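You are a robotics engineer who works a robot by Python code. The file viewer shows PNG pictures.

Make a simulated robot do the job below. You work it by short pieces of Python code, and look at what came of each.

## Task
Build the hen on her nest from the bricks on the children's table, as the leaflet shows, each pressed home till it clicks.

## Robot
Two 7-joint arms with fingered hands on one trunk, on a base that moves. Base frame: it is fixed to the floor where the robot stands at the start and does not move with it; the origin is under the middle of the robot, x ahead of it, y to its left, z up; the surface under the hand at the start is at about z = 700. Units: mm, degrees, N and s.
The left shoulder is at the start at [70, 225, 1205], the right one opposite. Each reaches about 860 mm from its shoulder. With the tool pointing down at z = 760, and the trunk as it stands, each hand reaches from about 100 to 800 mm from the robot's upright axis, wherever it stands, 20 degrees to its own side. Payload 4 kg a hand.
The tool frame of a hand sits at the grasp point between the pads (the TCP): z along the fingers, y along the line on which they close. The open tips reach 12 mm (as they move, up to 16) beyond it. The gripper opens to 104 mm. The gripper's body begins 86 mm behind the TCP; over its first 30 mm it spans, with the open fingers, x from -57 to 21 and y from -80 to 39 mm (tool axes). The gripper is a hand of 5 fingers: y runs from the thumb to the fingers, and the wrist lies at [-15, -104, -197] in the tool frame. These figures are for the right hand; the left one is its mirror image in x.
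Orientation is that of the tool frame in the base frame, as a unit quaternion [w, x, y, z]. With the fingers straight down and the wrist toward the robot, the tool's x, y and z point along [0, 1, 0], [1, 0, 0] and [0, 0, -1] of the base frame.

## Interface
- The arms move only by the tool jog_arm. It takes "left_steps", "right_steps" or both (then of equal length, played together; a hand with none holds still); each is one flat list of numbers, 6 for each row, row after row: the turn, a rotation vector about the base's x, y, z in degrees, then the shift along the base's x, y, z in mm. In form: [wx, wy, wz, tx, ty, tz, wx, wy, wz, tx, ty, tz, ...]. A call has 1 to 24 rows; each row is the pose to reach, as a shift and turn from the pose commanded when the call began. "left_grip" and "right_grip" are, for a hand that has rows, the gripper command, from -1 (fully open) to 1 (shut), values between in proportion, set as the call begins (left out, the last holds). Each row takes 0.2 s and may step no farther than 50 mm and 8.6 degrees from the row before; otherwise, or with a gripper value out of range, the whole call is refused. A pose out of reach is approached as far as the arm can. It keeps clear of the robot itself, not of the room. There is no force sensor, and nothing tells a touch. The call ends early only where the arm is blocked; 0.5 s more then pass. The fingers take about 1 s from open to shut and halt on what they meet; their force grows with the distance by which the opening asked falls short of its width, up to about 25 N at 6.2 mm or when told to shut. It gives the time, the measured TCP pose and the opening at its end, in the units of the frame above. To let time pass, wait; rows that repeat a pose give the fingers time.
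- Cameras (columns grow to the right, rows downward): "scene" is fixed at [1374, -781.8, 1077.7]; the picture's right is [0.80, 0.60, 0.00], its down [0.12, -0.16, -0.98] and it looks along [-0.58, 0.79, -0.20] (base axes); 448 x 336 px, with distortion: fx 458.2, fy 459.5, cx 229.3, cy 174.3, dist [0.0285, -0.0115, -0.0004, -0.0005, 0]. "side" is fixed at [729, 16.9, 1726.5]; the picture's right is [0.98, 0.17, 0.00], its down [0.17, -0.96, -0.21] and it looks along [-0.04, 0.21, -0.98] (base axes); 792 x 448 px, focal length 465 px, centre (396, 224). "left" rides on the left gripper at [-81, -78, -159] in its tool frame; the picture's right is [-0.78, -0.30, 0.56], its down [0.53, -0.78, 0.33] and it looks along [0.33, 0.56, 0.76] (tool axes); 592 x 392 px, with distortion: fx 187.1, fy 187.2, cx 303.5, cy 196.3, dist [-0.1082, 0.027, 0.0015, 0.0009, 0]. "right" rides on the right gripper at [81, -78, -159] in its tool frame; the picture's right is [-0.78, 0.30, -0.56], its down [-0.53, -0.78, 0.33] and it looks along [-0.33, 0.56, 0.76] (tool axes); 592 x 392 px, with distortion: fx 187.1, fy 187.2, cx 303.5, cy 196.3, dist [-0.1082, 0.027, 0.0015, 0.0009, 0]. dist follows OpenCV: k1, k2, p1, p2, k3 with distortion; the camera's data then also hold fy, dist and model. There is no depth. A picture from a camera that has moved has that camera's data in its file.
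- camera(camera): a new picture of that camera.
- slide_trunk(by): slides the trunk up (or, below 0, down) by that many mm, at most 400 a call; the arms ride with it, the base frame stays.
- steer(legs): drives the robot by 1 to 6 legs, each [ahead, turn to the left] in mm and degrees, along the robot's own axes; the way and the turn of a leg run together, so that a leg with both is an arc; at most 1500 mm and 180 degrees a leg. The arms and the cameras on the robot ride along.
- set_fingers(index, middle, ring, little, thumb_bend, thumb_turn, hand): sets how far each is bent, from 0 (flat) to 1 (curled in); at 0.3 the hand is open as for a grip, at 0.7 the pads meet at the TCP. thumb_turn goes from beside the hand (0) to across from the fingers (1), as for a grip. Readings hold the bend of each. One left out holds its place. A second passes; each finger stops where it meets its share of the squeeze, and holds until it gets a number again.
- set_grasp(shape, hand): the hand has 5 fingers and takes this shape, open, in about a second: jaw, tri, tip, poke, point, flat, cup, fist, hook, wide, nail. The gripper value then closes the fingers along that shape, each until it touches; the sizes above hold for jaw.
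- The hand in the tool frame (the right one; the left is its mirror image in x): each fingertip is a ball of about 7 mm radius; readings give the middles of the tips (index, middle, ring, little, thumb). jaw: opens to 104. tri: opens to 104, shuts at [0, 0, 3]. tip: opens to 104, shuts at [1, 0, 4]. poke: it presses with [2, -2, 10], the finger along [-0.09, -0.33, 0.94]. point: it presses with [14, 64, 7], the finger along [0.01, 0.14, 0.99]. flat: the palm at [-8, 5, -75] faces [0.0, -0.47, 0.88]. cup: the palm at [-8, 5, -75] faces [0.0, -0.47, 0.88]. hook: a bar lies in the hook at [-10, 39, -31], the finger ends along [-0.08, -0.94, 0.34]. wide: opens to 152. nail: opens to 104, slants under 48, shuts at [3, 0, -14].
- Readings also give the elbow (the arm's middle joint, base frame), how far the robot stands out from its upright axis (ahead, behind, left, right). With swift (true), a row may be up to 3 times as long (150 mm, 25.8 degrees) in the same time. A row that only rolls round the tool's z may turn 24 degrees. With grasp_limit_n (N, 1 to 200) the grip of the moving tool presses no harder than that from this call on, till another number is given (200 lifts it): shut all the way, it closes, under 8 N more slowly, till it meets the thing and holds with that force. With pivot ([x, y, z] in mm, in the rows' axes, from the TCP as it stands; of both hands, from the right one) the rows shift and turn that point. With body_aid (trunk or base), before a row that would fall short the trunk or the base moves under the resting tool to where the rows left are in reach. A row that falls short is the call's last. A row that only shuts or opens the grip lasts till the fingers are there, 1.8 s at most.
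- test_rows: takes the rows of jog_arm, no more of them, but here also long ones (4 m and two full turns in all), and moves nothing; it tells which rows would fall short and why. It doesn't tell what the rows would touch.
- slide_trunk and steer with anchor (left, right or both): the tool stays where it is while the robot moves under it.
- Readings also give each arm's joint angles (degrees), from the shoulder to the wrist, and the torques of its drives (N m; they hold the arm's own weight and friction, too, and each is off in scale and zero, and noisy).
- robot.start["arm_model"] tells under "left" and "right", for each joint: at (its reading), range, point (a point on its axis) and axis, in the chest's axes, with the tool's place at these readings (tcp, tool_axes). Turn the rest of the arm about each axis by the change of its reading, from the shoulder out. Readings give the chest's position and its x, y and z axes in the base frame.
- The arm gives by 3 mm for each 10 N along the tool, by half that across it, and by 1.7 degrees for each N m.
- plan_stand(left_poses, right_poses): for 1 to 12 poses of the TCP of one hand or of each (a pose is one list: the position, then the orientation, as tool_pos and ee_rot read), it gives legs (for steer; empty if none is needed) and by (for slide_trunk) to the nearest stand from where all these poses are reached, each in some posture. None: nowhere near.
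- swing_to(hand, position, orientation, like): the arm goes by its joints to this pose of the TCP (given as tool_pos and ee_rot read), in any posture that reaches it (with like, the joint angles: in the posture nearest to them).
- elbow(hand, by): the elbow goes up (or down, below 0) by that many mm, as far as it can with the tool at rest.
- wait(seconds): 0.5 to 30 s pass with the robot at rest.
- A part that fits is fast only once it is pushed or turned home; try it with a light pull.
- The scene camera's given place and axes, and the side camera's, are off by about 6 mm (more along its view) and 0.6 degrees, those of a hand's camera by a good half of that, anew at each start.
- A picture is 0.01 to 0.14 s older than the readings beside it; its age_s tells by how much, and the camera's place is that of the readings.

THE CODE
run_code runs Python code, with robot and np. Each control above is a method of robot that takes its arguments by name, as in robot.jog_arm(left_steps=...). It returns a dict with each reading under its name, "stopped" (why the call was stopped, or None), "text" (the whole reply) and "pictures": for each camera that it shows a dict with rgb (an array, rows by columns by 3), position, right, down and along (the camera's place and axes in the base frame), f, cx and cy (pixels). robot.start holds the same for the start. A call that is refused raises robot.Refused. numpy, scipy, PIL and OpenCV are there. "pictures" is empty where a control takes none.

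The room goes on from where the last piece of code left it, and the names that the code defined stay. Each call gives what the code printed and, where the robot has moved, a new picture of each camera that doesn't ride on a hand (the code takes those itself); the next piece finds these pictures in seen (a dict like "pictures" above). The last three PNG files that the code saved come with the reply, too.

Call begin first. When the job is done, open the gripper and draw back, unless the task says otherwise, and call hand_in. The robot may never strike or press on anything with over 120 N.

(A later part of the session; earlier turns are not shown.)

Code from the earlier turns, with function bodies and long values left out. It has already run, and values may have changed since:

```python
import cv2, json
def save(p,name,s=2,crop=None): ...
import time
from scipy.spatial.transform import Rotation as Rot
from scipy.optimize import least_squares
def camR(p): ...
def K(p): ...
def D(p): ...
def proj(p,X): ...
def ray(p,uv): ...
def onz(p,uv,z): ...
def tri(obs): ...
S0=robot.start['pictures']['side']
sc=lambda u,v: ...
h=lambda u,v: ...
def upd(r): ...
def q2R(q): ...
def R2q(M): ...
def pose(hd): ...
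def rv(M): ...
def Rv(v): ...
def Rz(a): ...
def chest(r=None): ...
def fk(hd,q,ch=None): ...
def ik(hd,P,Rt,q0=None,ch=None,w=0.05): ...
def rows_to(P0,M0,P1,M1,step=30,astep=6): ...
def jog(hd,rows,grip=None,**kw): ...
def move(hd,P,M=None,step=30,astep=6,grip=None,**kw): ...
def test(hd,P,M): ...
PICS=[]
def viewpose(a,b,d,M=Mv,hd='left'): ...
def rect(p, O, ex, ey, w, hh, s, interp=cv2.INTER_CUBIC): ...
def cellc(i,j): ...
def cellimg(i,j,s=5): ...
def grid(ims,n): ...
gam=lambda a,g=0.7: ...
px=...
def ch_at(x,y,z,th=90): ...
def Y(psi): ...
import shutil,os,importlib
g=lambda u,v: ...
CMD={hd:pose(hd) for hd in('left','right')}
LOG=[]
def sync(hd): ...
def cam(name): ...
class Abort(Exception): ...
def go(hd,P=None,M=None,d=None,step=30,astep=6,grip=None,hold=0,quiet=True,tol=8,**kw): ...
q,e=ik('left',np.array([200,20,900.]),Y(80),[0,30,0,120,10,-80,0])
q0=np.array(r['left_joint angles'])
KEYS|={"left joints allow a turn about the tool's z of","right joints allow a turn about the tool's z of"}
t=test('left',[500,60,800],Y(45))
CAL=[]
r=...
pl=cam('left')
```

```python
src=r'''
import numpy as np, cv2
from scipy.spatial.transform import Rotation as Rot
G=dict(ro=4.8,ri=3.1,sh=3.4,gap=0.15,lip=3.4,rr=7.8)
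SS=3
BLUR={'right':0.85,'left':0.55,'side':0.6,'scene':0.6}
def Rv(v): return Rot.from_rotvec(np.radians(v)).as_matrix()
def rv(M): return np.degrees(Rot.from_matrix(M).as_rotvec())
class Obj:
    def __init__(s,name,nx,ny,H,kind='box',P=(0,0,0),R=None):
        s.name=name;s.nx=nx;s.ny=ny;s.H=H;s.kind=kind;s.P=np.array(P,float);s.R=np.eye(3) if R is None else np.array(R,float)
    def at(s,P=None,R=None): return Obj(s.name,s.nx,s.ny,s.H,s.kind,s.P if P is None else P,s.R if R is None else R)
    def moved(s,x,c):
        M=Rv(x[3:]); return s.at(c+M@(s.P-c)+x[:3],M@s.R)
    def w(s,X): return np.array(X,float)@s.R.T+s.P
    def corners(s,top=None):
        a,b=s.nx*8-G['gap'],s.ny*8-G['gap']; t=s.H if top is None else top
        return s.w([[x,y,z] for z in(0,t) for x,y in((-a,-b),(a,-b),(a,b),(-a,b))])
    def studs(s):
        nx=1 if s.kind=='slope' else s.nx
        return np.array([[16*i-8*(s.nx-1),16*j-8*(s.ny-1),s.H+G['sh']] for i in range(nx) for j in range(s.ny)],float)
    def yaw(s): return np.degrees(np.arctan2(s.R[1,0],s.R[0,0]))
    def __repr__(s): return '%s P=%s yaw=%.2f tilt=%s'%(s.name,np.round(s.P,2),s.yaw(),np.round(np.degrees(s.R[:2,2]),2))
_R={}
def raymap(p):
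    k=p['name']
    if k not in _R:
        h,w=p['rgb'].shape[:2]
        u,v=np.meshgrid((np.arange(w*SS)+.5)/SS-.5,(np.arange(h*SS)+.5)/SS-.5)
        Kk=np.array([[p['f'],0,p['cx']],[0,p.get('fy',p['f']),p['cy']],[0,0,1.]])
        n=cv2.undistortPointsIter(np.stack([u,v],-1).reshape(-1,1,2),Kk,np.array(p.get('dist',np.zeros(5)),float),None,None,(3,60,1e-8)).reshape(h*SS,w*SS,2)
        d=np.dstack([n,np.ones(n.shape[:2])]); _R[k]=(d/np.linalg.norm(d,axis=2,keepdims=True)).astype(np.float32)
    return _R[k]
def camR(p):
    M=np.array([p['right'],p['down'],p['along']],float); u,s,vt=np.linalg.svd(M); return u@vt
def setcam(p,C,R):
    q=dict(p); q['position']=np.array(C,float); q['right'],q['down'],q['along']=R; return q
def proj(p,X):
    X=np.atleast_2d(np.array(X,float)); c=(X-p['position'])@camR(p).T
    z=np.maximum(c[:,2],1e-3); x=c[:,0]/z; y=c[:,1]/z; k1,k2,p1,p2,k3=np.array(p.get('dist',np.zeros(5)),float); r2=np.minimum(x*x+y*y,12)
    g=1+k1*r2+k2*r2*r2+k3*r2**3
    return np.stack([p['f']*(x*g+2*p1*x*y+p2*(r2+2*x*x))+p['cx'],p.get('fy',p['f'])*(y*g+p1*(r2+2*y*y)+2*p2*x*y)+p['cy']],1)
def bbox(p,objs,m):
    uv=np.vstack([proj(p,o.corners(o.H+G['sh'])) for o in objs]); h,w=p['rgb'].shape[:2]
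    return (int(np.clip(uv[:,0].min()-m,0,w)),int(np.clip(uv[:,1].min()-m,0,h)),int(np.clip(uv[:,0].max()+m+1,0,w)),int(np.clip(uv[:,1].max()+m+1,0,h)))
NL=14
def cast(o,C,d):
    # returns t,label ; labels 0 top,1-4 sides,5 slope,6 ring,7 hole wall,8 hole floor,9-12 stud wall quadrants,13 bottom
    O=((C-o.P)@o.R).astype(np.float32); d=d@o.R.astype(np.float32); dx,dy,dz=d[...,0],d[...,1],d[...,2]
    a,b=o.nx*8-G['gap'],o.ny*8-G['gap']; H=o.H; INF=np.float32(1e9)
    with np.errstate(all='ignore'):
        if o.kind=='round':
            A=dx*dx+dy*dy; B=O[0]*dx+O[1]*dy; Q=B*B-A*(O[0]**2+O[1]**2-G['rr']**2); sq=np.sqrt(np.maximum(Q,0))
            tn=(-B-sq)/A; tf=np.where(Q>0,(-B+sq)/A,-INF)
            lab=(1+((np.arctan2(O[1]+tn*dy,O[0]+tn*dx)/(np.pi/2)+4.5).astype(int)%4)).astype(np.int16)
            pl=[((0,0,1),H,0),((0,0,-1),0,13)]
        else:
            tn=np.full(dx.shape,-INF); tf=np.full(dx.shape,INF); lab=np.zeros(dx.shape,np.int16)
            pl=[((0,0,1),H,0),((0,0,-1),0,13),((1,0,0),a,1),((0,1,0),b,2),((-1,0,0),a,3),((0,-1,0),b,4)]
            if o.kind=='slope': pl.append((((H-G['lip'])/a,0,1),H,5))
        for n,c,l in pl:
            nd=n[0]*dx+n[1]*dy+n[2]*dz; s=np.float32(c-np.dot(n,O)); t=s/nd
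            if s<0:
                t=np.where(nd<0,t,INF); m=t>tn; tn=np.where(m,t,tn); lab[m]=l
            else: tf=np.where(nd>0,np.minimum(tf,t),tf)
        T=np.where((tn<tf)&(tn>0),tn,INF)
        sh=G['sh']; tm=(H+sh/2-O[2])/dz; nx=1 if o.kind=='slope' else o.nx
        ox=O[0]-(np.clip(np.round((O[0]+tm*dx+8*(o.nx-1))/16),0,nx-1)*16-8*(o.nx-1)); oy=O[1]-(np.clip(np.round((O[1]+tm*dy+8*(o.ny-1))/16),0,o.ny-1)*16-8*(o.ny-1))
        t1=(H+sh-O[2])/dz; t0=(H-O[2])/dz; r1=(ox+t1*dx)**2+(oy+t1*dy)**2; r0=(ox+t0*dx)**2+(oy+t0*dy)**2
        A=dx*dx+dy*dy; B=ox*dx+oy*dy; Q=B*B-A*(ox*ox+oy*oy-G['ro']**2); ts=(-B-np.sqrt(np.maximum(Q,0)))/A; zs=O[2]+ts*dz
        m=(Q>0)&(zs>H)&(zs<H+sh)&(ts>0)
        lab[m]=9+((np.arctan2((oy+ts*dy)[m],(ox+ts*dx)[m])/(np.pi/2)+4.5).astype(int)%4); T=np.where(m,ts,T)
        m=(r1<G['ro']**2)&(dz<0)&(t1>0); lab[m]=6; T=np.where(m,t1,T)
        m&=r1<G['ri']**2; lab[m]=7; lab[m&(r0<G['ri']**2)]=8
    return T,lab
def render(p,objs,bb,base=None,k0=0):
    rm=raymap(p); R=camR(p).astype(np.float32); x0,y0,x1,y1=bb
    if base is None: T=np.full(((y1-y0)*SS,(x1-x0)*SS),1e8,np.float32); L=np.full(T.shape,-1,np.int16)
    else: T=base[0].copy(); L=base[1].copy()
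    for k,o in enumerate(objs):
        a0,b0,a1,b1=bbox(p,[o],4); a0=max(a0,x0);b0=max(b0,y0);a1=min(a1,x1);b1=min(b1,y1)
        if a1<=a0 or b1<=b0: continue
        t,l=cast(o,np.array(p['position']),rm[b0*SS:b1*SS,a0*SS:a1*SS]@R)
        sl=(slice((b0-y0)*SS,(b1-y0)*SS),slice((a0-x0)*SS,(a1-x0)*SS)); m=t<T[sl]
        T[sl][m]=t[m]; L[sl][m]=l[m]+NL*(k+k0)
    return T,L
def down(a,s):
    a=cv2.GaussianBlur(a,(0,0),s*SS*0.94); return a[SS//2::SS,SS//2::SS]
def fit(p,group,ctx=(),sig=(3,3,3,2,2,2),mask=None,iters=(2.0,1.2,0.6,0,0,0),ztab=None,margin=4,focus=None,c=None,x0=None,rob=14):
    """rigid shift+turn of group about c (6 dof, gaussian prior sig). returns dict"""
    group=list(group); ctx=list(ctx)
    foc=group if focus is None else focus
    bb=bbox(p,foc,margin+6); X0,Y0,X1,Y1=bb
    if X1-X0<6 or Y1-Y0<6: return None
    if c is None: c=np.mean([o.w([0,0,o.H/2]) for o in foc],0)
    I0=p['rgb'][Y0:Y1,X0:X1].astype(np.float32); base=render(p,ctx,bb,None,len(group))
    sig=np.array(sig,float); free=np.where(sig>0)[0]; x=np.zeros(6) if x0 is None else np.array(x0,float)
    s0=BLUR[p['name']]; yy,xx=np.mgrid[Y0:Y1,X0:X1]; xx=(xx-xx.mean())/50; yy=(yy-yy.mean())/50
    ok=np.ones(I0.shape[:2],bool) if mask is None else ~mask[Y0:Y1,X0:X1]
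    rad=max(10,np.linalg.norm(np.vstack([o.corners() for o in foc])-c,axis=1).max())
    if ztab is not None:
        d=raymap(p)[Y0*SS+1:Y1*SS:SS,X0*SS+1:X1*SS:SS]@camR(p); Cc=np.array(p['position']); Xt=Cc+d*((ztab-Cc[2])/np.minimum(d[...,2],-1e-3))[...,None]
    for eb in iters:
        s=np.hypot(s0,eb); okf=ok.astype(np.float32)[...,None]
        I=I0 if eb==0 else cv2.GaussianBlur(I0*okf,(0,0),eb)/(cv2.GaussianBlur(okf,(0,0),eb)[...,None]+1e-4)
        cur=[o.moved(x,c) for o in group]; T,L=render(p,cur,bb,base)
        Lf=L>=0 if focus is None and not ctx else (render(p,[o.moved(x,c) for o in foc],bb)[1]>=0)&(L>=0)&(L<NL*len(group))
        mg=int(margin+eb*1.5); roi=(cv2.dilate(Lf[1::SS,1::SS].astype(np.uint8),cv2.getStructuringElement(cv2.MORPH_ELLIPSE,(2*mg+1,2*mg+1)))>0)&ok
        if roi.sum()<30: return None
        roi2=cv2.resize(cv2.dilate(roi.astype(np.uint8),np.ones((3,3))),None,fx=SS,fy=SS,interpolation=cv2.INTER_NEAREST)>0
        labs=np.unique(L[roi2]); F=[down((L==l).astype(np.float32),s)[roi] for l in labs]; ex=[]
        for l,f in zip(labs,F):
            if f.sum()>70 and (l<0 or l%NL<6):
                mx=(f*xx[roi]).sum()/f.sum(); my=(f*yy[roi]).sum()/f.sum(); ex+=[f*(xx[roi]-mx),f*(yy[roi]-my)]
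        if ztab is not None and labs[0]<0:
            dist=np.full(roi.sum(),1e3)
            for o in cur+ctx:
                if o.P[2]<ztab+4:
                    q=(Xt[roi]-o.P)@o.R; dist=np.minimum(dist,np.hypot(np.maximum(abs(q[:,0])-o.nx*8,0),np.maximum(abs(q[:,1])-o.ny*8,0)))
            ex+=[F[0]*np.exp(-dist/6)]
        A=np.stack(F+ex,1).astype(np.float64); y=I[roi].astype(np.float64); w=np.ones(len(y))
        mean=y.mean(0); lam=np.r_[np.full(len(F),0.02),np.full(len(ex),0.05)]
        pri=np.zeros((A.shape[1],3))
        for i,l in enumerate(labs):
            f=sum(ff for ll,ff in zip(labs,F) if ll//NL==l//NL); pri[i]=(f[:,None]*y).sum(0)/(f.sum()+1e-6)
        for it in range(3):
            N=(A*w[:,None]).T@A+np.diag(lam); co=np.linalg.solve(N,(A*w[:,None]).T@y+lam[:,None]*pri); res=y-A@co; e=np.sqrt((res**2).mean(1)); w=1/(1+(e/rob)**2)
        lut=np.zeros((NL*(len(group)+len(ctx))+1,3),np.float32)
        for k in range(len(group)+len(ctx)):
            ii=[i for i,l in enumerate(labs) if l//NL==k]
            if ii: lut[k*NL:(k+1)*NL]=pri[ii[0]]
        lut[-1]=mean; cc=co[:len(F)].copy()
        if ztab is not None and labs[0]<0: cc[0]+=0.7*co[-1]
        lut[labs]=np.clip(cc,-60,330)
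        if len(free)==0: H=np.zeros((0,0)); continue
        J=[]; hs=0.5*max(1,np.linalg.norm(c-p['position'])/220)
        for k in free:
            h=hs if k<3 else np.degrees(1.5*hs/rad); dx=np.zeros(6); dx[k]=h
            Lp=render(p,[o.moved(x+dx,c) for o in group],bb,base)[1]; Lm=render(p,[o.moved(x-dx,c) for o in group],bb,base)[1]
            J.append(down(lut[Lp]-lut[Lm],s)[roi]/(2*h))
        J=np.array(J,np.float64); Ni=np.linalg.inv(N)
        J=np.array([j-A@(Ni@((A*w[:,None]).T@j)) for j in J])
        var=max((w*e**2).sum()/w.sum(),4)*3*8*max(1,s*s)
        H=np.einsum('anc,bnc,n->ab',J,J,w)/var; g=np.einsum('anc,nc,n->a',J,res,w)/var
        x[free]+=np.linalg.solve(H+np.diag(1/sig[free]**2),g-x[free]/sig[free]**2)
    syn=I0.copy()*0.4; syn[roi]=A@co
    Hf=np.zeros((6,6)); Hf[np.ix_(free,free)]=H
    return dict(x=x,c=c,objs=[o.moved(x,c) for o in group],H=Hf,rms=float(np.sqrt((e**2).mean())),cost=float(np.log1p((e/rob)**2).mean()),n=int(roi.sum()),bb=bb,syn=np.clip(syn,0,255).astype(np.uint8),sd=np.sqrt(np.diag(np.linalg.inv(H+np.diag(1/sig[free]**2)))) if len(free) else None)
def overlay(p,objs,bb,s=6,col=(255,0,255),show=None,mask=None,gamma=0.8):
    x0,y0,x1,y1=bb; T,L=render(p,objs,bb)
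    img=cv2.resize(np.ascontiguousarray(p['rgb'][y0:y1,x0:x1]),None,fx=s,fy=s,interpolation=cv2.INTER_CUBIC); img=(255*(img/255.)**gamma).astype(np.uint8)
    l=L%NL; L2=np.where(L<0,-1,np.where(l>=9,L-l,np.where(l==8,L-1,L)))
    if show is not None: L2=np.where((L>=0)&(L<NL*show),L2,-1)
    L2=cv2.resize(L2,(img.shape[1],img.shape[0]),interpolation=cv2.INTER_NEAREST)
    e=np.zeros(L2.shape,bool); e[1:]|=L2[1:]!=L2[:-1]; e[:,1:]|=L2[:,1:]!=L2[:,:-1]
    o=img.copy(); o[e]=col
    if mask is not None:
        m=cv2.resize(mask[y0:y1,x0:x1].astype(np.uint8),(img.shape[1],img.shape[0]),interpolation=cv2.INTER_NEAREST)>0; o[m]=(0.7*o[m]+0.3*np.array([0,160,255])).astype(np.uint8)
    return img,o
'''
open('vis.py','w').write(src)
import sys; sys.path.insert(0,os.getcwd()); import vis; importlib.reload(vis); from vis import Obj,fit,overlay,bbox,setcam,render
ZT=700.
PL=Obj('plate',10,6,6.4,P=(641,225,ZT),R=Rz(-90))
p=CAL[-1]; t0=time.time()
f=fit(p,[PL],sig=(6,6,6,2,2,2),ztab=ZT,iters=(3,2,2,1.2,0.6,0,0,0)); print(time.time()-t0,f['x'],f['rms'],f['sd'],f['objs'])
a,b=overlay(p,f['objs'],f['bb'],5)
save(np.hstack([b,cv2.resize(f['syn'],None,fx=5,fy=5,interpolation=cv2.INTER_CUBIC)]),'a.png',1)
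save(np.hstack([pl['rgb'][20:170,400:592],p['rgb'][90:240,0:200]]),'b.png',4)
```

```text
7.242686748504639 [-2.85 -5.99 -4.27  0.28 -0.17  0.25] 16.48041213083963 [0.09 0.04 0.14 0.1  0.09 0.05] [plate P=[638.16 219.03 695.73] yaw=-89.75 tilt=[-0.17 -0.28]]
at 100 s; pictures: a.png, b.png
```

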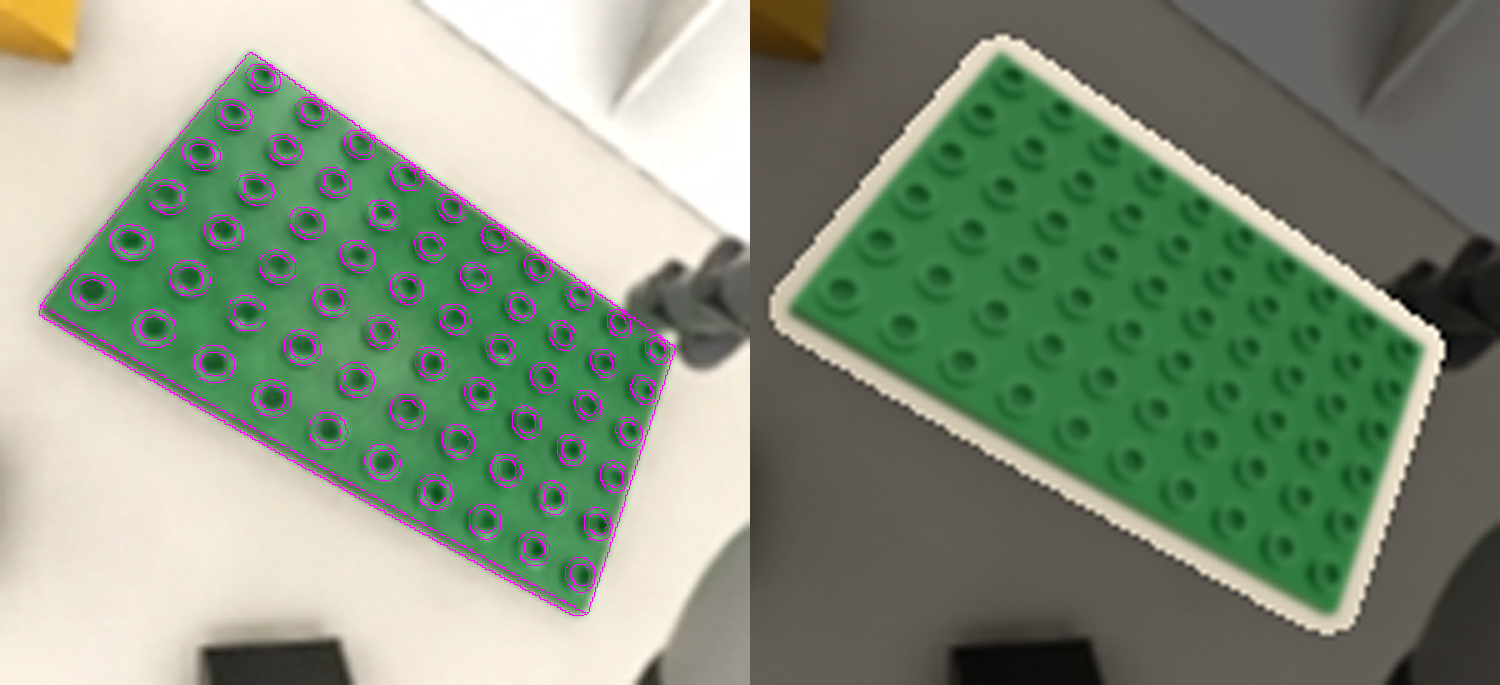

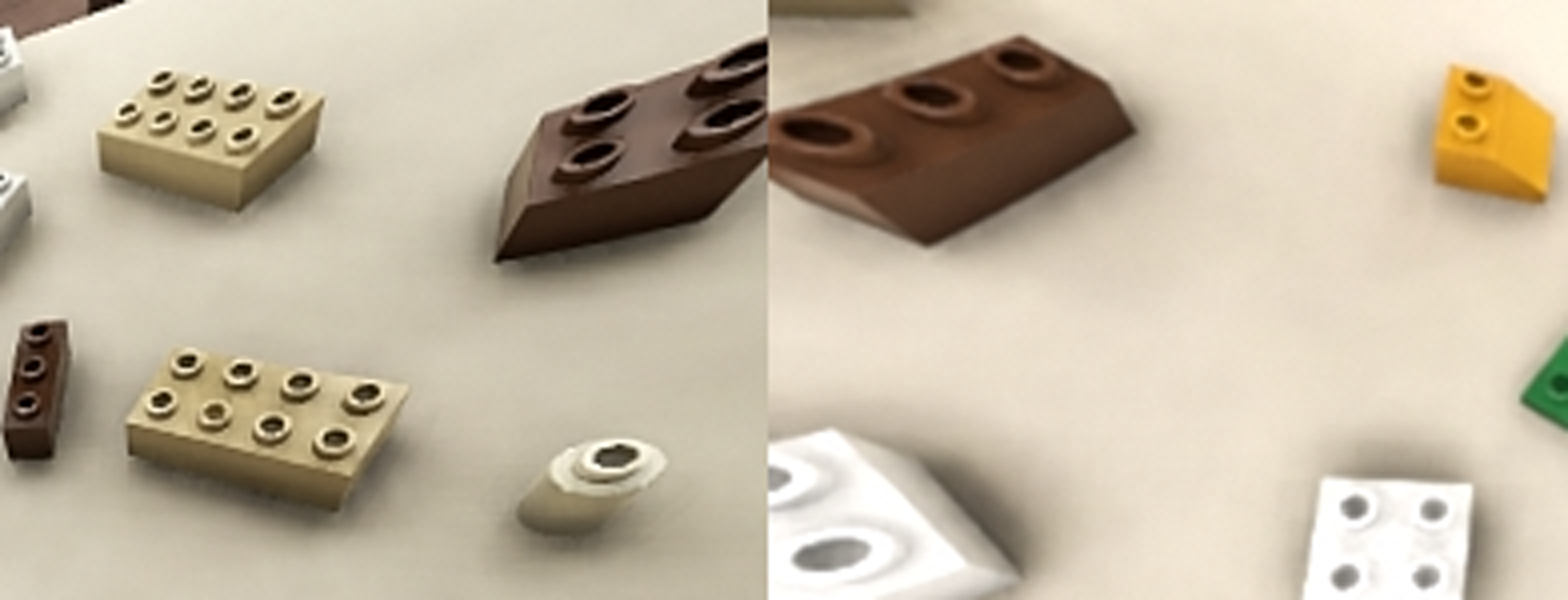

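```python
ax={'tanA':((581,333),(660,305)),'blue':((514,425),(555,422)),'w22a':((684,453),(716,427)),'kplate':((762,535),(791,511)),'egg1':((0,0),(10,0)),'egg2':((0,0),(10,0)),'w24':((880,733),(915,650)),'kslope':((740,670),(700,682)),'w22b':((669,780),(712,767)),'w22c':((854,790),(896,803)),'w22d':((860,907),(906,898)),'w23':((720,897),(773,934)),'tanB':((733,1067),(797,1008)),'tanC':((547,1088),(593,1005)),'b22':((641,1138),(688,1141)),'oplate':((387,1066),(454,1007)),'b13a':((580,953),(646,960)),'b13b':((323,925),(374,885)),'oslope':((527,862),(517,822)),'bplate':((354,787),(439,790)),'rslope':((292,812),(250,813)),'rplate':((190,1009),(220,1072))}
HB,HP=19.2,6.4
dims={'tan':(4,2,HB,'box'),'blue':(2,2,HB,'box'),'w22':(2,2,HB,'box'),'b22':(2,2,HB,'box'),'kplate':(2,2,HP,'box'),'egg':(1,1,HB,'round'),'w24':(4,2,HB,'box'),'w23':(3,2,HB,'box'),'oplate':(4,2,HP,'box'),'bplate':(4,2,HP,'box'),'rplate':(3,2,HP,'box'),'b13':(3,1,HB,'box'),'kslope':(2,2,HB,'slope'),'oslope':(2,2,HB,'slope'),'rslope':(2,2,HB,'slope')}
ZT=698.
W={}
for k in px:
    dm=[v for kk,v in dims.items() if k.startswith(kk)][0]
    a=onz(S0,[sc(*ax[k][0]),sc(*ax[k][1])],715); d=a[1]-a[0]
    c=onz(S0,[sc(*px[k])],ZT+dm[2]*0.7)[0]+[-3,-6,0]
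    W[k]=Obj(k,*dm,P=(c[0],c[1],ZT),R=Rz(np.degrees(np.arctan2(d[1],d[0]))))
W['plate']=PL.at(P=(638.5,219.5,ZT))
a,b=overlay(pl,list(W.values()),(200,0,592,392),3); save(b,'a.png',1)
a,b=overlay(CAL[-1],list(W.values()),(0,0,392,392),3); save(b,'b.png',1)
```

```text
at 100 s; pictures: a.png, b.png
```

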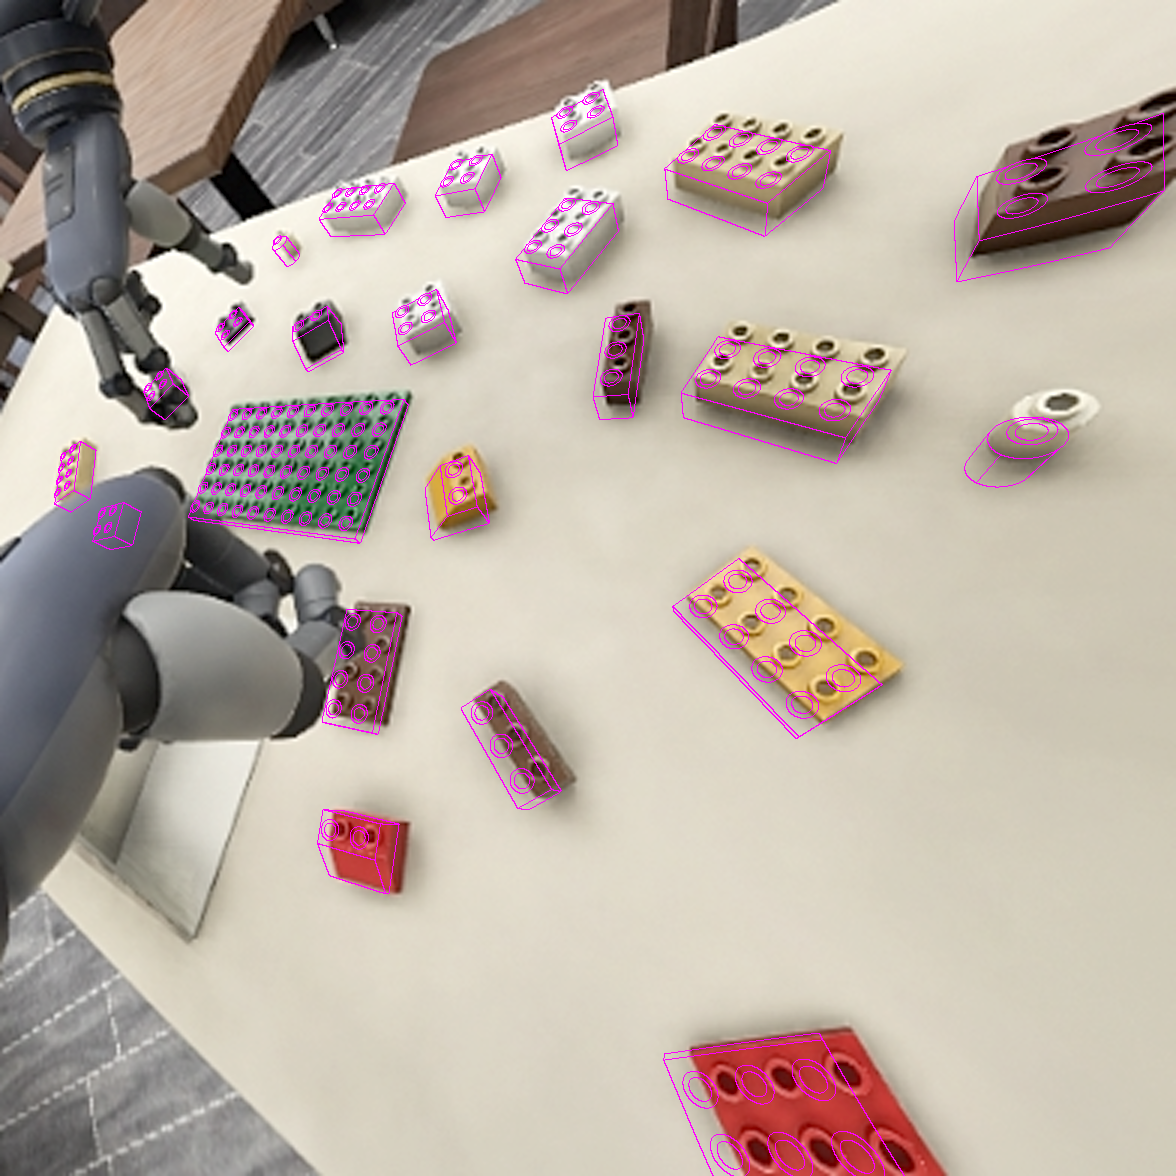

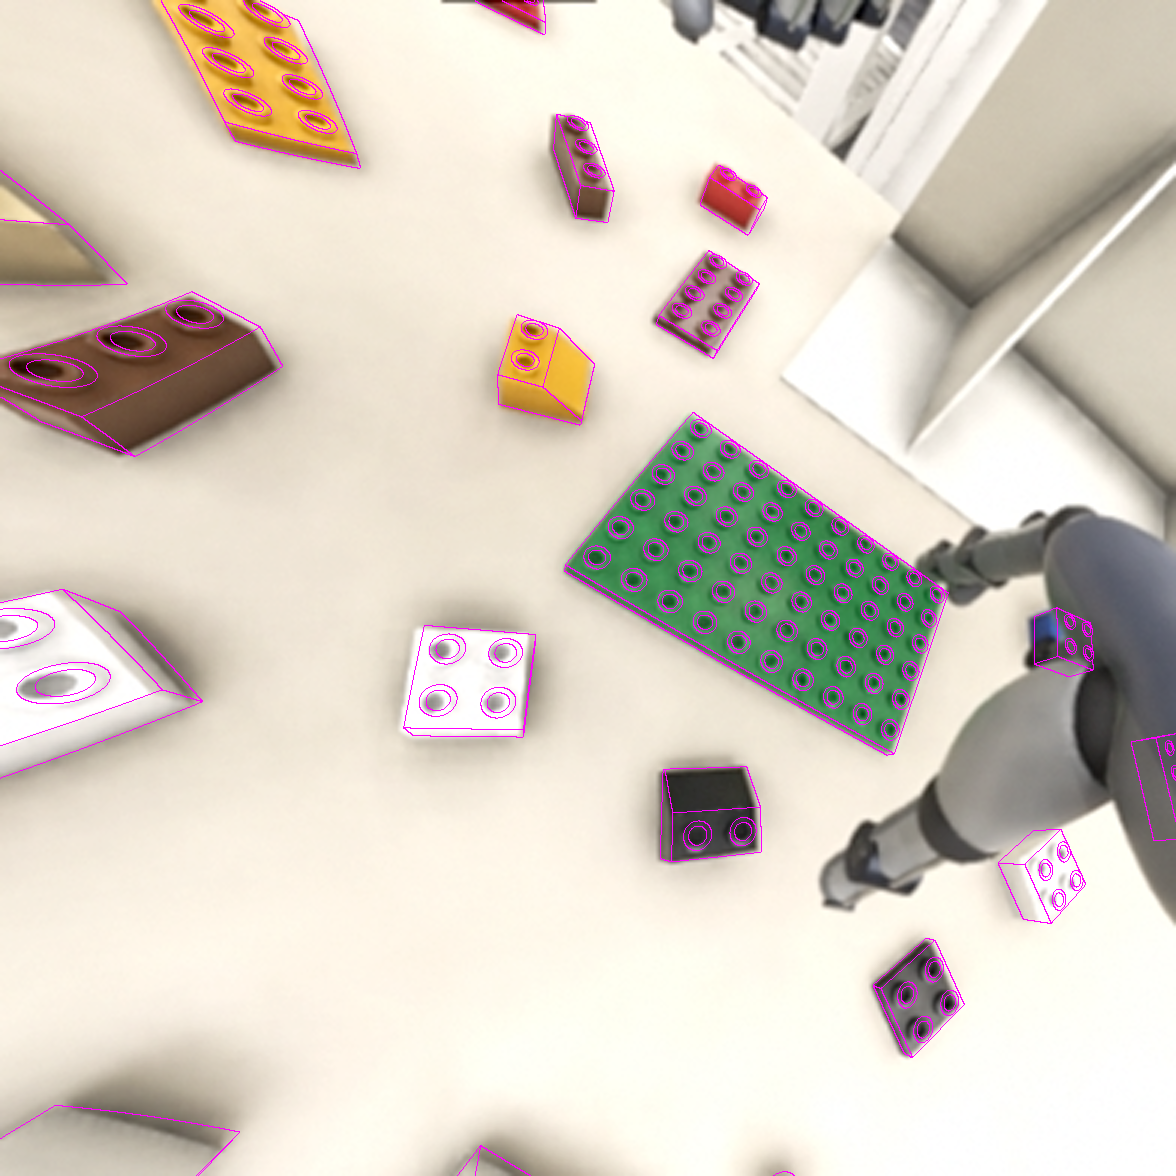

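```python
t0=time.time()
T=[]
for k in ['tanC','tanB','oplate','b13b','rplate']:
    o=W[k].at(P=W[k].P+[5,-5,2])
    f=fit(pl,[o],sig=(6,6,2,1,1,4),ztab=ZT+2,iters=(4,3,2,1.2,0.6,0,0)); print(f['objs'][0],f['x'],round(f['rms'],1)); T.append((pl,f['objs'][0]))
def tot(T,it=(0,)):
    return np.array([fit(p,[o],sig=(0,)*6,ztab=o.P[2],iters=it)['rms'] for p,o in T])
for key,vals in [('ro',[4.4,4.6,4.8,5.0]),('ri',[2.6,2.8,3.0,3.2]),('sh',[3.0,3.4,3.8,4.2,4.6]),('gap',[0,0.15,0.3,0.5])]:
    o=vis.G[key]
    for v in vals: vis.G[key]=v; print(key,v,tot(T))
    vis.G[key]=o
for b in [0.3,0.4,0.5,0.6]:
    vis.BLUR['left']=b; print(b,tot(T))
vis.BLUR['left']=0.45
print(time.time()-t0)
ims=[]
for p,o in T[:3]:
    c=proj(p,o.P)[0].astype(int); bb=(c[0]-45,c[1]-40,c[0]+45,c[1]+30); ims.append(np.vstack(overlay(p,[o],bb,6)))
save(np.hstack(ims),'a.png',1)
```

```text
tanC P=[687.43 -54.6  700.17] yaw=70.96 tilt=[ 0.54 -0.07] [2.19 0.91 0.17 0.07 0.54 0.31] 16.1
tanB P=[822.72 -23.76 698.43] yaw=53.98 tilt=[-0.23 -0.51] [ 3.08  1.91 -1.57  0.5  -0.24  2.71] 16.8
oplate P=[579.7  -67.71 700.8 ] yaw=53.06 tilt=[0.87 0.56] [ 1.19  0.06  0.8  -0.54  0.88  1.81] 13.5
b13b P=[510.45  14.23 699.33] yaw=50.82 tilt=[0.79 0.65] [ 0.79 -0.3  -0.67 -0.63  0.8   2.13] 13.5
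rplate P=[429.64 -96.88 698.84] yaw=-50.89 tilt=[-0.2   0.65] [ 1.37 -1.36 -1.16 -0.65 -0.2  -0.01] 10.0
ro 4.4 [16.18 16.23 13.84 13.46 10.58]
ro 4.6 [15.5  15.59 13.15 13.43  9.93]
ro 4.8 [15.74 15.59 13.26 13.51  9.97]
ro 5.0 [16.59 15.84 14.35 13.75 10.67]
ri 2.6 [16.61 16.75 14.1  14.1  11.88]
ri 2.8 [15.66 15.76 13.19 13.77 10.55]
ri 3.0 [15.54 15.81 13.13 13.54  9.94]
ri 3.2 [16.15 15.61 13.61 13.4  10.29]
sh 3.0 [17.42 17.51 13.59 13.45 10.46]
sh 3.4 [15.74 15.59 13.26 13.51  9.97]
sh 3.8 [15.31 14.78 13.28 13.5   9.9 ]
sh 4.2 [16.55 16.33 13.54 13.45 10.3 ]
sh 4.6 [18.91 19.54 13.89 13.43 11.07]
gap 0 [15.91 15.73 13.44 14.29 10.43]
gap 0.15 [15.74 15.59 13.26 13.51  9.97]
gap 0.3 [15.74 15.52 13.37 13.26  9.95]
gap 0.5 [15.89 15.66 13.89 13.38 10.44]
0.3 [16.58 16.21 14.33 13.84 10.59]
0.4 [15.97 15.65 13.56 13.51 10.16]
0.5 [15.73 15.53 13.25 13.46  9.98]
0.6 [15.84 15.73 13.37 13.61 10.  ]
4.841801643371582
at 100 s; pictures: a.png
```

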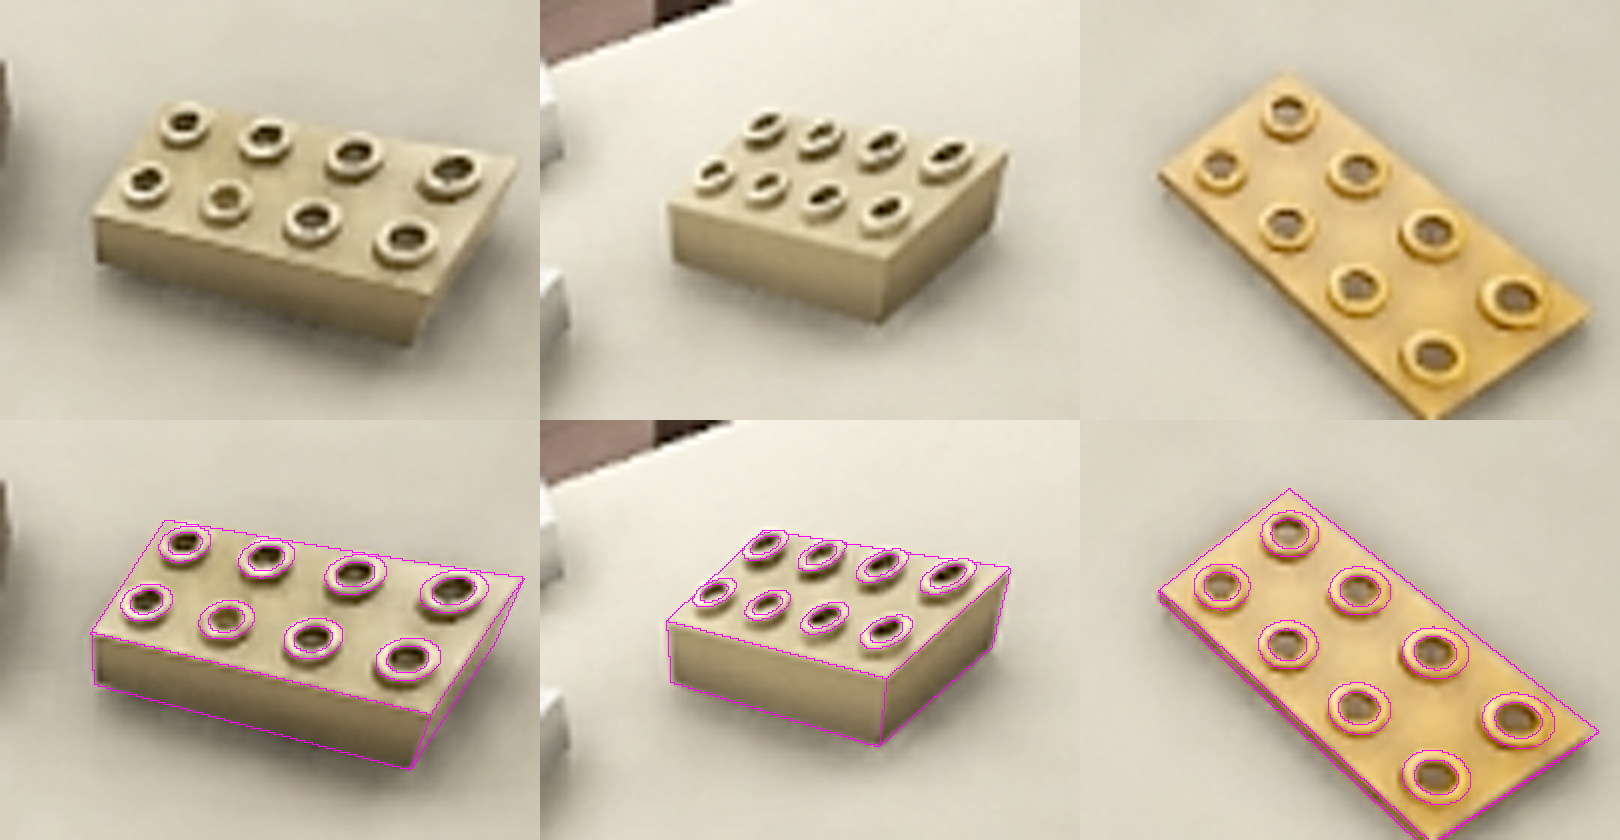

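```python
vis.G.update(ro=4.7,ri=3.0,sh=3.6,gap=0.2); vis.BLUR['left']=0.52
gr=np.array([cv2.cvtColor(p['rgb'],cv2.COLOR_RGB2GRAY).astype(np.float32) for p in CAL])
m=(gr.max(0)<185)&(gr.std(0)<22); m=cv2.morphologyEx(m.astype(np.uint8),cv2.MORPH_CLOSE,np.ones((7,7)))
n,lb=cv2.connectedComponents(m); HM=cv2.dilate((lb==lb[330,500]).astype(np.uint8),np.ones((9,9)))>0; HM[:5]=True
def keyp(o):
    c=o.corners(); 
    if o.kind=='round': return o.w([[0,0,0],[0,0,o.H]])
    if o.nx>5: return np.vstack([o.corners()[4:],o.w(o.studs())[::2]])
    return c[2:] if o.kind=='box' else np.vstack([c[:4],o.w(o.studs())])
def visible(p,o,mask,maxd=420):
    X=o.corners(); c=(X-p['position'])@camR(p).T
    if (c[:,2]<20).any() or (np.hypot(c[:,0],c[:,1])>1.9*c[:,2]).any() or np.linalg.norm(o.P-p['position'])>maxd: return False
    uv=proj(p,X); H_,W_=p['rgb'].shape[:2]
    if uv.min()<5 or uv[:,0].max()>W_-6 or uv[:,1].max()>H_-6: return False
    return mask is None or mask[uv[:,1].astype(int),uv[:,0].astype(int)].sum()<=(2 if o.nx>5 else 0)
OBS=[];t0=time.time()
for i,p in enumerate(CAL):
    for k,o in W.items():
        if not visible(p,o,HM): continue
        f=fit(p,[o],sig=(4,4,2,.6,.6,3) if k!='plate' else (4,4,4,1,1,1),ztab=ZT,mask=HM,iters=(2,1.2,0.5,0,0) if k!='plate' else (1.5,0.6,0))
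        if f is None: continue
        OBS.append((i,k,proj(p,keyp(f['objs'][0])),f['rms'],f['x']))
print(time.time()-t0,len(OBS))
for i,k,_,rms,x in OBS:
    if k=='plate' or rms>20: print(i,k,round(rms,1),x)
```

```text
25.27772545814514 64
0 plate 8.4 [-1.53 -1.59 -1.76  0.24 -0.6   0.26]
1 plate 8.6 [-2.16 -1.19 -1.78  0.18 -0.28  0.38]
2 plate 9.5 [-2.64 -2.53 -1.14  0.29 -0.09  0.37]
3 egg1 22.7 [-1.75 -2.89 -0.04 -0.12 -0.1  -1.66]
3 plate 9.9 [-0.12 -2.1  -2.02  0.17 -0.54  0.38]
4 w24 25.7 [ 1.51  3.04  0.25 -0.37  0.18  2.18]
4 bplate 34.0 [-0.08 -2.03 -2.2  -0.31 -0.34 -0.25]
4 plate 22.2 [ 1.43 -1.31 -3.86  0.71 -0.06  0.69]
5 blue 28.7 [-1.36 -4.25 -1.08 -0.01  0.04  1.31]
5 w22c 24.1 [ 1.95 -1.33 -0.04  0.05  0.04 -1.69]
5 bplate 35.7 [ 1.16 -2.29 -3.33 -0.08  0.05 -0.33]
5 plate 28.3 [ 1.02 -0.57 -3.81 -0.14  0.47  0.24]
6 w22b 30.1 [-1.79  1.09  0.13  0.15  0.12  0.98]
6 w22c 24.8 [ 1.18 -2.44  0.05  0.03  0.23 -1.28]
6 plate 23.6 [ 1.2  -1.79 -3.57 -0.26  0.24  0.24]
7 w22b 33.6 [ 0.19 -1.49 -0.14 -0.03  0.29  0.1 ]
7 bplate 28.1 [-0.18 -1.61 -3.88 -0.01 -0.35  0.09]
7 plate 17.4 [ 1.18 -1.29 -3.74 -0.03 -0.99  0.45]
8 plate 9.4 [-0.29 -0.46 -2.24  0.25 -0.22  0.24]
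at 100 s; pictures: none, as the robot has not moved
```

```python
names=sorted({k for _,k,*_ in OBS}); nV=len(CAL)
off=np.mean([e for hd,_,e,ea in LOG if hd=='right'],0); offa=np.mean([ea for hd,_,e,ea in LOG if hd=='right'],0); print('mean reading-cmd',off,offa,np.std([e for hd,_,e,ea in LOG if hd=='right'],0))
NOMP={'right':np.array([81,-78,-159.]),'left':np.array([-81,-78,-159.])}
NOMR={'right':Rot.from_matrix([camR(p)@p['cmd']['right'][1] for p in CAL]).mean().as_matrix()}
print(np.mean([p['cmd']['right'][1].T@(p['position']-p['cmd']['right'][0]-off) for p in CAL],0))
def unpack(x):
    he=x[:6]; zt=x[6]; dv=x[7:7+6*nV].reshape(nV,6); do=x[7+6*nV:].reshape(-1,3)
    cams=[]
    for i,p in enumerate(CAL):
        P,M=p['cmd']['right']; P=P+off+dv[i,:3]; M=Rv(dv[i,3:]+offa)@M
        cams.append(setcam(p,P+M@(NOMP['right']+he[:3]),NOMR['right']@Rv(he[3:]).T@M.T))
    objs={k:W[k].at(P=np.r_[W[k].P[:2]+do[j,:2],ZT+zt],R=Rz(do[j,2])@W[k].R) for j,k in enumerate(names)}
    return he,zt,dv,do,cams,objs
def resid(x):
    he,zt,dv,do,cams,objs=unpack(x); kp={k:keyp(o) for k,o in objs.items()}
    r=[((vis.proj(cams[i],kp[k])-uv)/0.5).ravel() for i,k,uv,_,_ in OBS]
    return np.concatenate(r+[he[:3]/3,he[3:]/0.4,(dv[:,:3]/0.5).ravel(),(dv[:,3:]/0.15).ravel(),do.ravel()/30])
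s=least_squares(resid,np.zeros(7+6*nV+3*len(names)),loss='soft_l1',max_nfev=15)
he,zt,dv,do,cams,objs=unpack(s.x); print('he',he,'zt',ZT+zt); print(dv)
kp={k:keyp(o) for k,o in objs.items()}
for k in names: print(objs[k],[round(float(np.sqrt(((vis.proj(cams[i],kp[k])-uv)**2).mean())),2) for i,kk,uv,_,_ in OBS if kk==k])
```

```text
mean reading-cmd [-0.06 -1.    0.49] [0.01 0.04 0.03] [0.49 0.63 0.41]
[  81.29  -78.14 -159.44]
he [ 1.28 -0.94  0.12 -0.   -0.01  0.  ] zt 695.0079515302863
[[ 0.04 -0.36 -0.5  -0.06 -0.01 -0.01]
 [ 0.58 -0.17 -1.06 -0.02 -0.11 -0.1 ]
 [-0.36  0.12 -1.19 -0.36 -0.    0.11]
 [-0.46  0.56 -0.94  0.12  0.07  0.07]
 [-0.26 -0.1   0.73  0.04  0.06 -0.16]
 [ 0.01 -1.25  1.21  0.    0.24 -0.26]
 [ 0.2   0.38  1.92 -0.   -0.08  0.2 ]
 [ 0.05 -0.05  0.63  0.13 -0.13  0.17]
 [ 0.21  0.36 -0.04  0.22 -0.05 -0.06]]
b13a P=[700.25  13.18 695.01] yaw=2.16 tilt=[0. 0.] [0.07, 0.08]
b13b P=[504.09  15.29 695.01] yaw=49.72 tilt=[0. 0.] [0.14, 0.1, 0.1, 0.14, 0.13]
blue P=[572.27 381.92 695.01] yaw=16.97 tilt=[0. 0.] [0.27, 0.85, 0.16, 0.29]
bplate P=[518.82 104.98 695.01] yaw=7.47 tilt=[0. 0.] [0.23, 0.25, 0.33, 0.41, 0.83, 0.34, 0.89, 0.28]
egg1 P=[848.71 315.03 695.01] yaw=9.95 tilt=[0. 0.] [0.36, 0.45]
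kplate P=[776.3  348.34 695.01] yaw=49.56 tilt=[0. 0.] [0.13, 0.12, 0.08, 0.12]
kslope P=[742.12 229.76 695.01] yaw=-151.56 tilt=[0. 0.] [0.1, 0.1, 0.15, 0.1]
oplate P=[573.33 -67.53 695.01] yaw=53.15 tilt=[0. 0.] [0.05, 0.06]
oslope P=[619.17  82.65 695.01] yaw=119.67 tilt=[0. 0.] [0.28, 0.31, 0.62, 0.33, 0.54, 2.39, 1.86, 0.32]
plate P=[638.4  217.17 695.01] yaw=-89.56 tilt=[0. 0.] [0.09, 0.06, 0.13, 0.1, 0.24, 0.29, 0.12, 0.12, 0.08]
rslope P=[431.44  69.63 695.01] yaw=-167.84 tilt=[0. 0.] [0.12, 0.16, 0.12, 0.14]
w22a P=[707.81 397.87 695.01] yaw=46.23 tilt=[0. 0.] [0.32, 0.53]
w22b P=[739.64 138.4  695.01] yaw=28.87 tilt=[0. 0.] [0.3, 0.29, 0.25, 0.41, 2.3, 1.18, 0.31]
w22c P=[867.78 142.78 695.01] yaw=-8.83 tilt=[0. 0.] [0.13, 0.17]
w24 P=[875.78 247.83 695.01] yaw=78.21 tilt=[0. 0.] [0.23]
at 100 s; pictures: none, as the robot has not moved
```

```python
W.update(objs); ZT=695.
for k in W: W[k]=W[k].at(P=np.r_[W[k].P[:2],ZT])
HE={'right':(NOMP['right']+he[:3],NOMR['right']@Rv(he[3:]).T)}
a,b=overlay(cams[5],list(W.values()),(100,40,400,300),4,mask=HM); save(b,'a.png',1)
def drawtips(p,img,bb,s,P,M,tips,r=7):
    for t in tips:
        X=P+M@np.array(t); uv=proj(p,X)[0]; d=X-p['position']; e=np.cross(d,[0,0,1.]); e/=np.linalg.norm(e); e2=np.cross(d,e); e2/=np.linalg.norm(e2)
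        a=np.linspace(0,2*np.pi,30); pts=(proj(p,X+r*(np.outer(np.cos(a),e)+np.outer(np.sin(a),e2)))-bb[:2]+.5)*s
        cv2.polylines(img,[pts.astype(np.int32)],True,(255,0,0),1)
ims=[]
for p in [q for q in PICS if q['name']=='right' and 'cmd' in q][:3]:
    q=setcam(p,HE['right'][0],HE['right'][1]); bb=(270,150,370,290)
    a,_=overlay(q,[],bb,5); drawtips(q,a,bb,5,np.zeros(3),np.eye(3),[[9,22.7,3.8],[-9,22.7,3.8],[0,-23.3,3]] if len(ims)==0 else ([[0.2,23,4],[0,-23.5,3]] if len(ims)==1 else [[2,23.4,-13.5],[2,-23.8,-15]])); ims.append(a)
save(np.hstack(ims),'b.png',1)
```

```text
at 100 s; pictures: a.png, b.png
```

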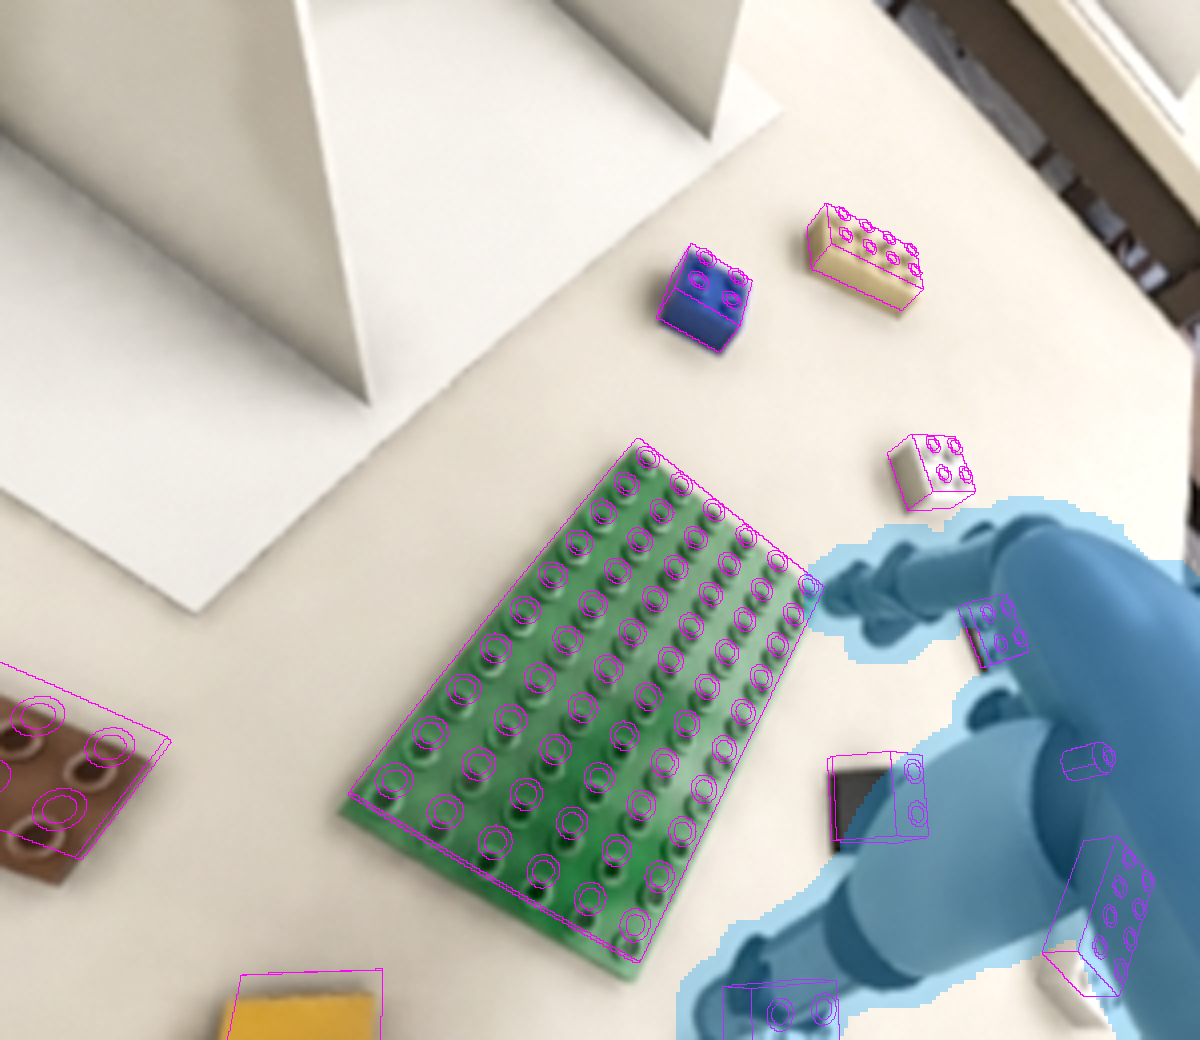

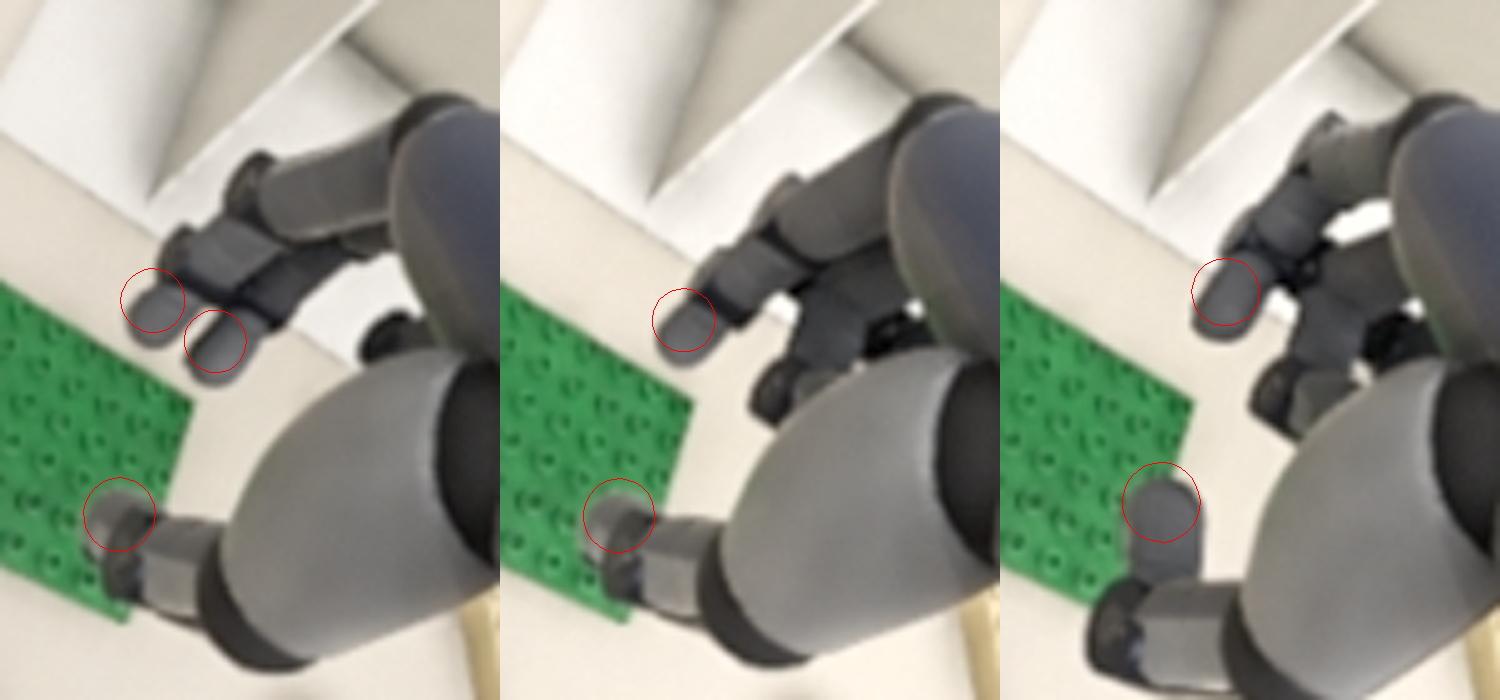

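```python
open('vis.py','a').write(r'''
def coarse(p,group,mask=None,Rr=8,margin=3,plane=True,s=None):
    bb=bbox(p,group,margin+3); X0,Y0,X1,Y1=bb; T,L=render(p,group,bb); l=L%NL
    L=np.where((L>=0)&(l>=9)&(l<13),L-l+9,L); L=np.where((L>=0)&(l==8),L-1,L)
    roi=cv2.dilate((L>=0)[1::SS,1::SS].astype(np.uint8),np.ones((2*margin+1,2*margin+1)))>0
    A=np.stack([down((L==k).astype(np.float32),BLUR[p['name']]+0.2)[roi] for k in np.unique(L)],1).astype(np.float64)
    ys,xs=np.nonzero(roi); ys=ys+Y0; xs=xs+X0; h,w=p['rgb'].shape[:2]; I=p['rgb'].astype(np.float64); best=[]
    for dv in range(-Rr,Rr+1):
        for du in range(-Rr,Rr+1):
            y_=np.clip(ys+dv,0,h-1); x_=np.clip(xs+du,0,w-1); ok=np.ones(len(ys),bool) if mask is None else ~mask[y_,x_]
            if ok.sum()<20: continue
            a=A[ok]; y=I[y_[ok],x_[ok]]; y=y-y.mean(0); res=y-a@np.linalg.solve(a.T@a+0.05*np.eye(a.shape[1]),a.T@y)
            best.append(((res**2).sum()/((y**2).sum()+30*len(y)),du,dv))
    sc_,du,dv=min(best); c=np.mean([o.w([0,0,o.H*0.8]) for o in group],0)
    J=np.stack([proj(p,c+e)[0]-proj(p,c)[0] for e in np.eye(3)],1)
    d=np.r_[np.linalg.solve(J[:,:2],[du,dv]),0] if plane else np.linalg.pinv(J)@[du,dv]
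    return d,sc_
''')
Gs,Bs=dict(vis.G),dict(vis.BLUR); importlib.reload(vis); vis.G.update(Gs); vis.BLUR.update(Bs); from vis import fit,overlay,bbox,setcam,render,coarse
OBS=[];t0=time.time()
for i,p in enumerate(cams):
    for k,o in W.items():
        if not visible(p,o,HM): continue
        d,sc_=coarse(p,[o],HM,Rr=8 if 3<i<8 else 4)
        f=fit(p,[o.at(P=o.P+d)],sig=(4,4,4,1,1,3),ztab=ZT,mask=HM,iters=(1.2,0.5,0,0,0) if k!='plate' else (0.6,0,0))
        if f is None: continue
        OBS.append((i,k,proj(p,keyp(f['objs'][0])),f['rms'],f['x']))
print(time.time()-t0,len(OBS),[(i,k,round(rms)) for i,k,_,rms,x in OBS if rms>14])
names=sorted({k for _,k,*_ in OBS})
TIPO=[([9,22.7,3.8],(270+156/5-.5,150+318/5-.5)),([-9,22.7,3.8],(270+216/5-.5,150+355/5-.5)),([0.2,23,4],(270+187/5-.5,150+336/5-.5)),([2,23.4,-13.5],(270+222/5-.5,150+310/5-.5)),([2,-23.8,-15],(270+164/5-.5,150+512/5-.5)),([0,-23.3,3],(270+119/5-.5,150+527/5-.5))]
def resid2(x):
    he=x[:6]; q=setcam(CAL[0],NOMP['right']+he[:3],NOMR['right']@Rv(he[3:]).T)
    return np.r_[resid(x),((vis.proj(q,[t for t,_ in TIPO])-[u for _,u in TIPO])/0.7).ravel()]
s=least_squares(resid2,np.zeros(7+6*nV+3*len(names)),loss='soft_l1',max_nfev=20)
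he,zt,dv,do,cams,objs=unpack(s.x); print('he',he,'zt',ZT+zt); print(dv); print(resid2(s.x)[-12:]*0.7)
kp={k:keyp(o) for k,o in objs.items()}
for k in names: print(objs[k],[round(float(np.sqrt(((vis.proj(cams[i],kp[k])-uv)**2).mean())),2) for i,kk,uv,_,_ in OBS if kk==k])
```

```text
Traceback (most recent call last):
  File "code25", line 20, in <module>
    Gs,Bs=dict(vis.G),dict(vis.BLUR); importlib.reload(vis); vis.G.update(Gs); vis.BLUR.update(Bs); from vis import fit,overlay,bbox,setcam,render,coarse
                                      ~~~~~~~~~~~~~~~~^^^^^
ImportError: module vis not in sys.modules
at 100 s; pictures: none, as the robot has not moved
```

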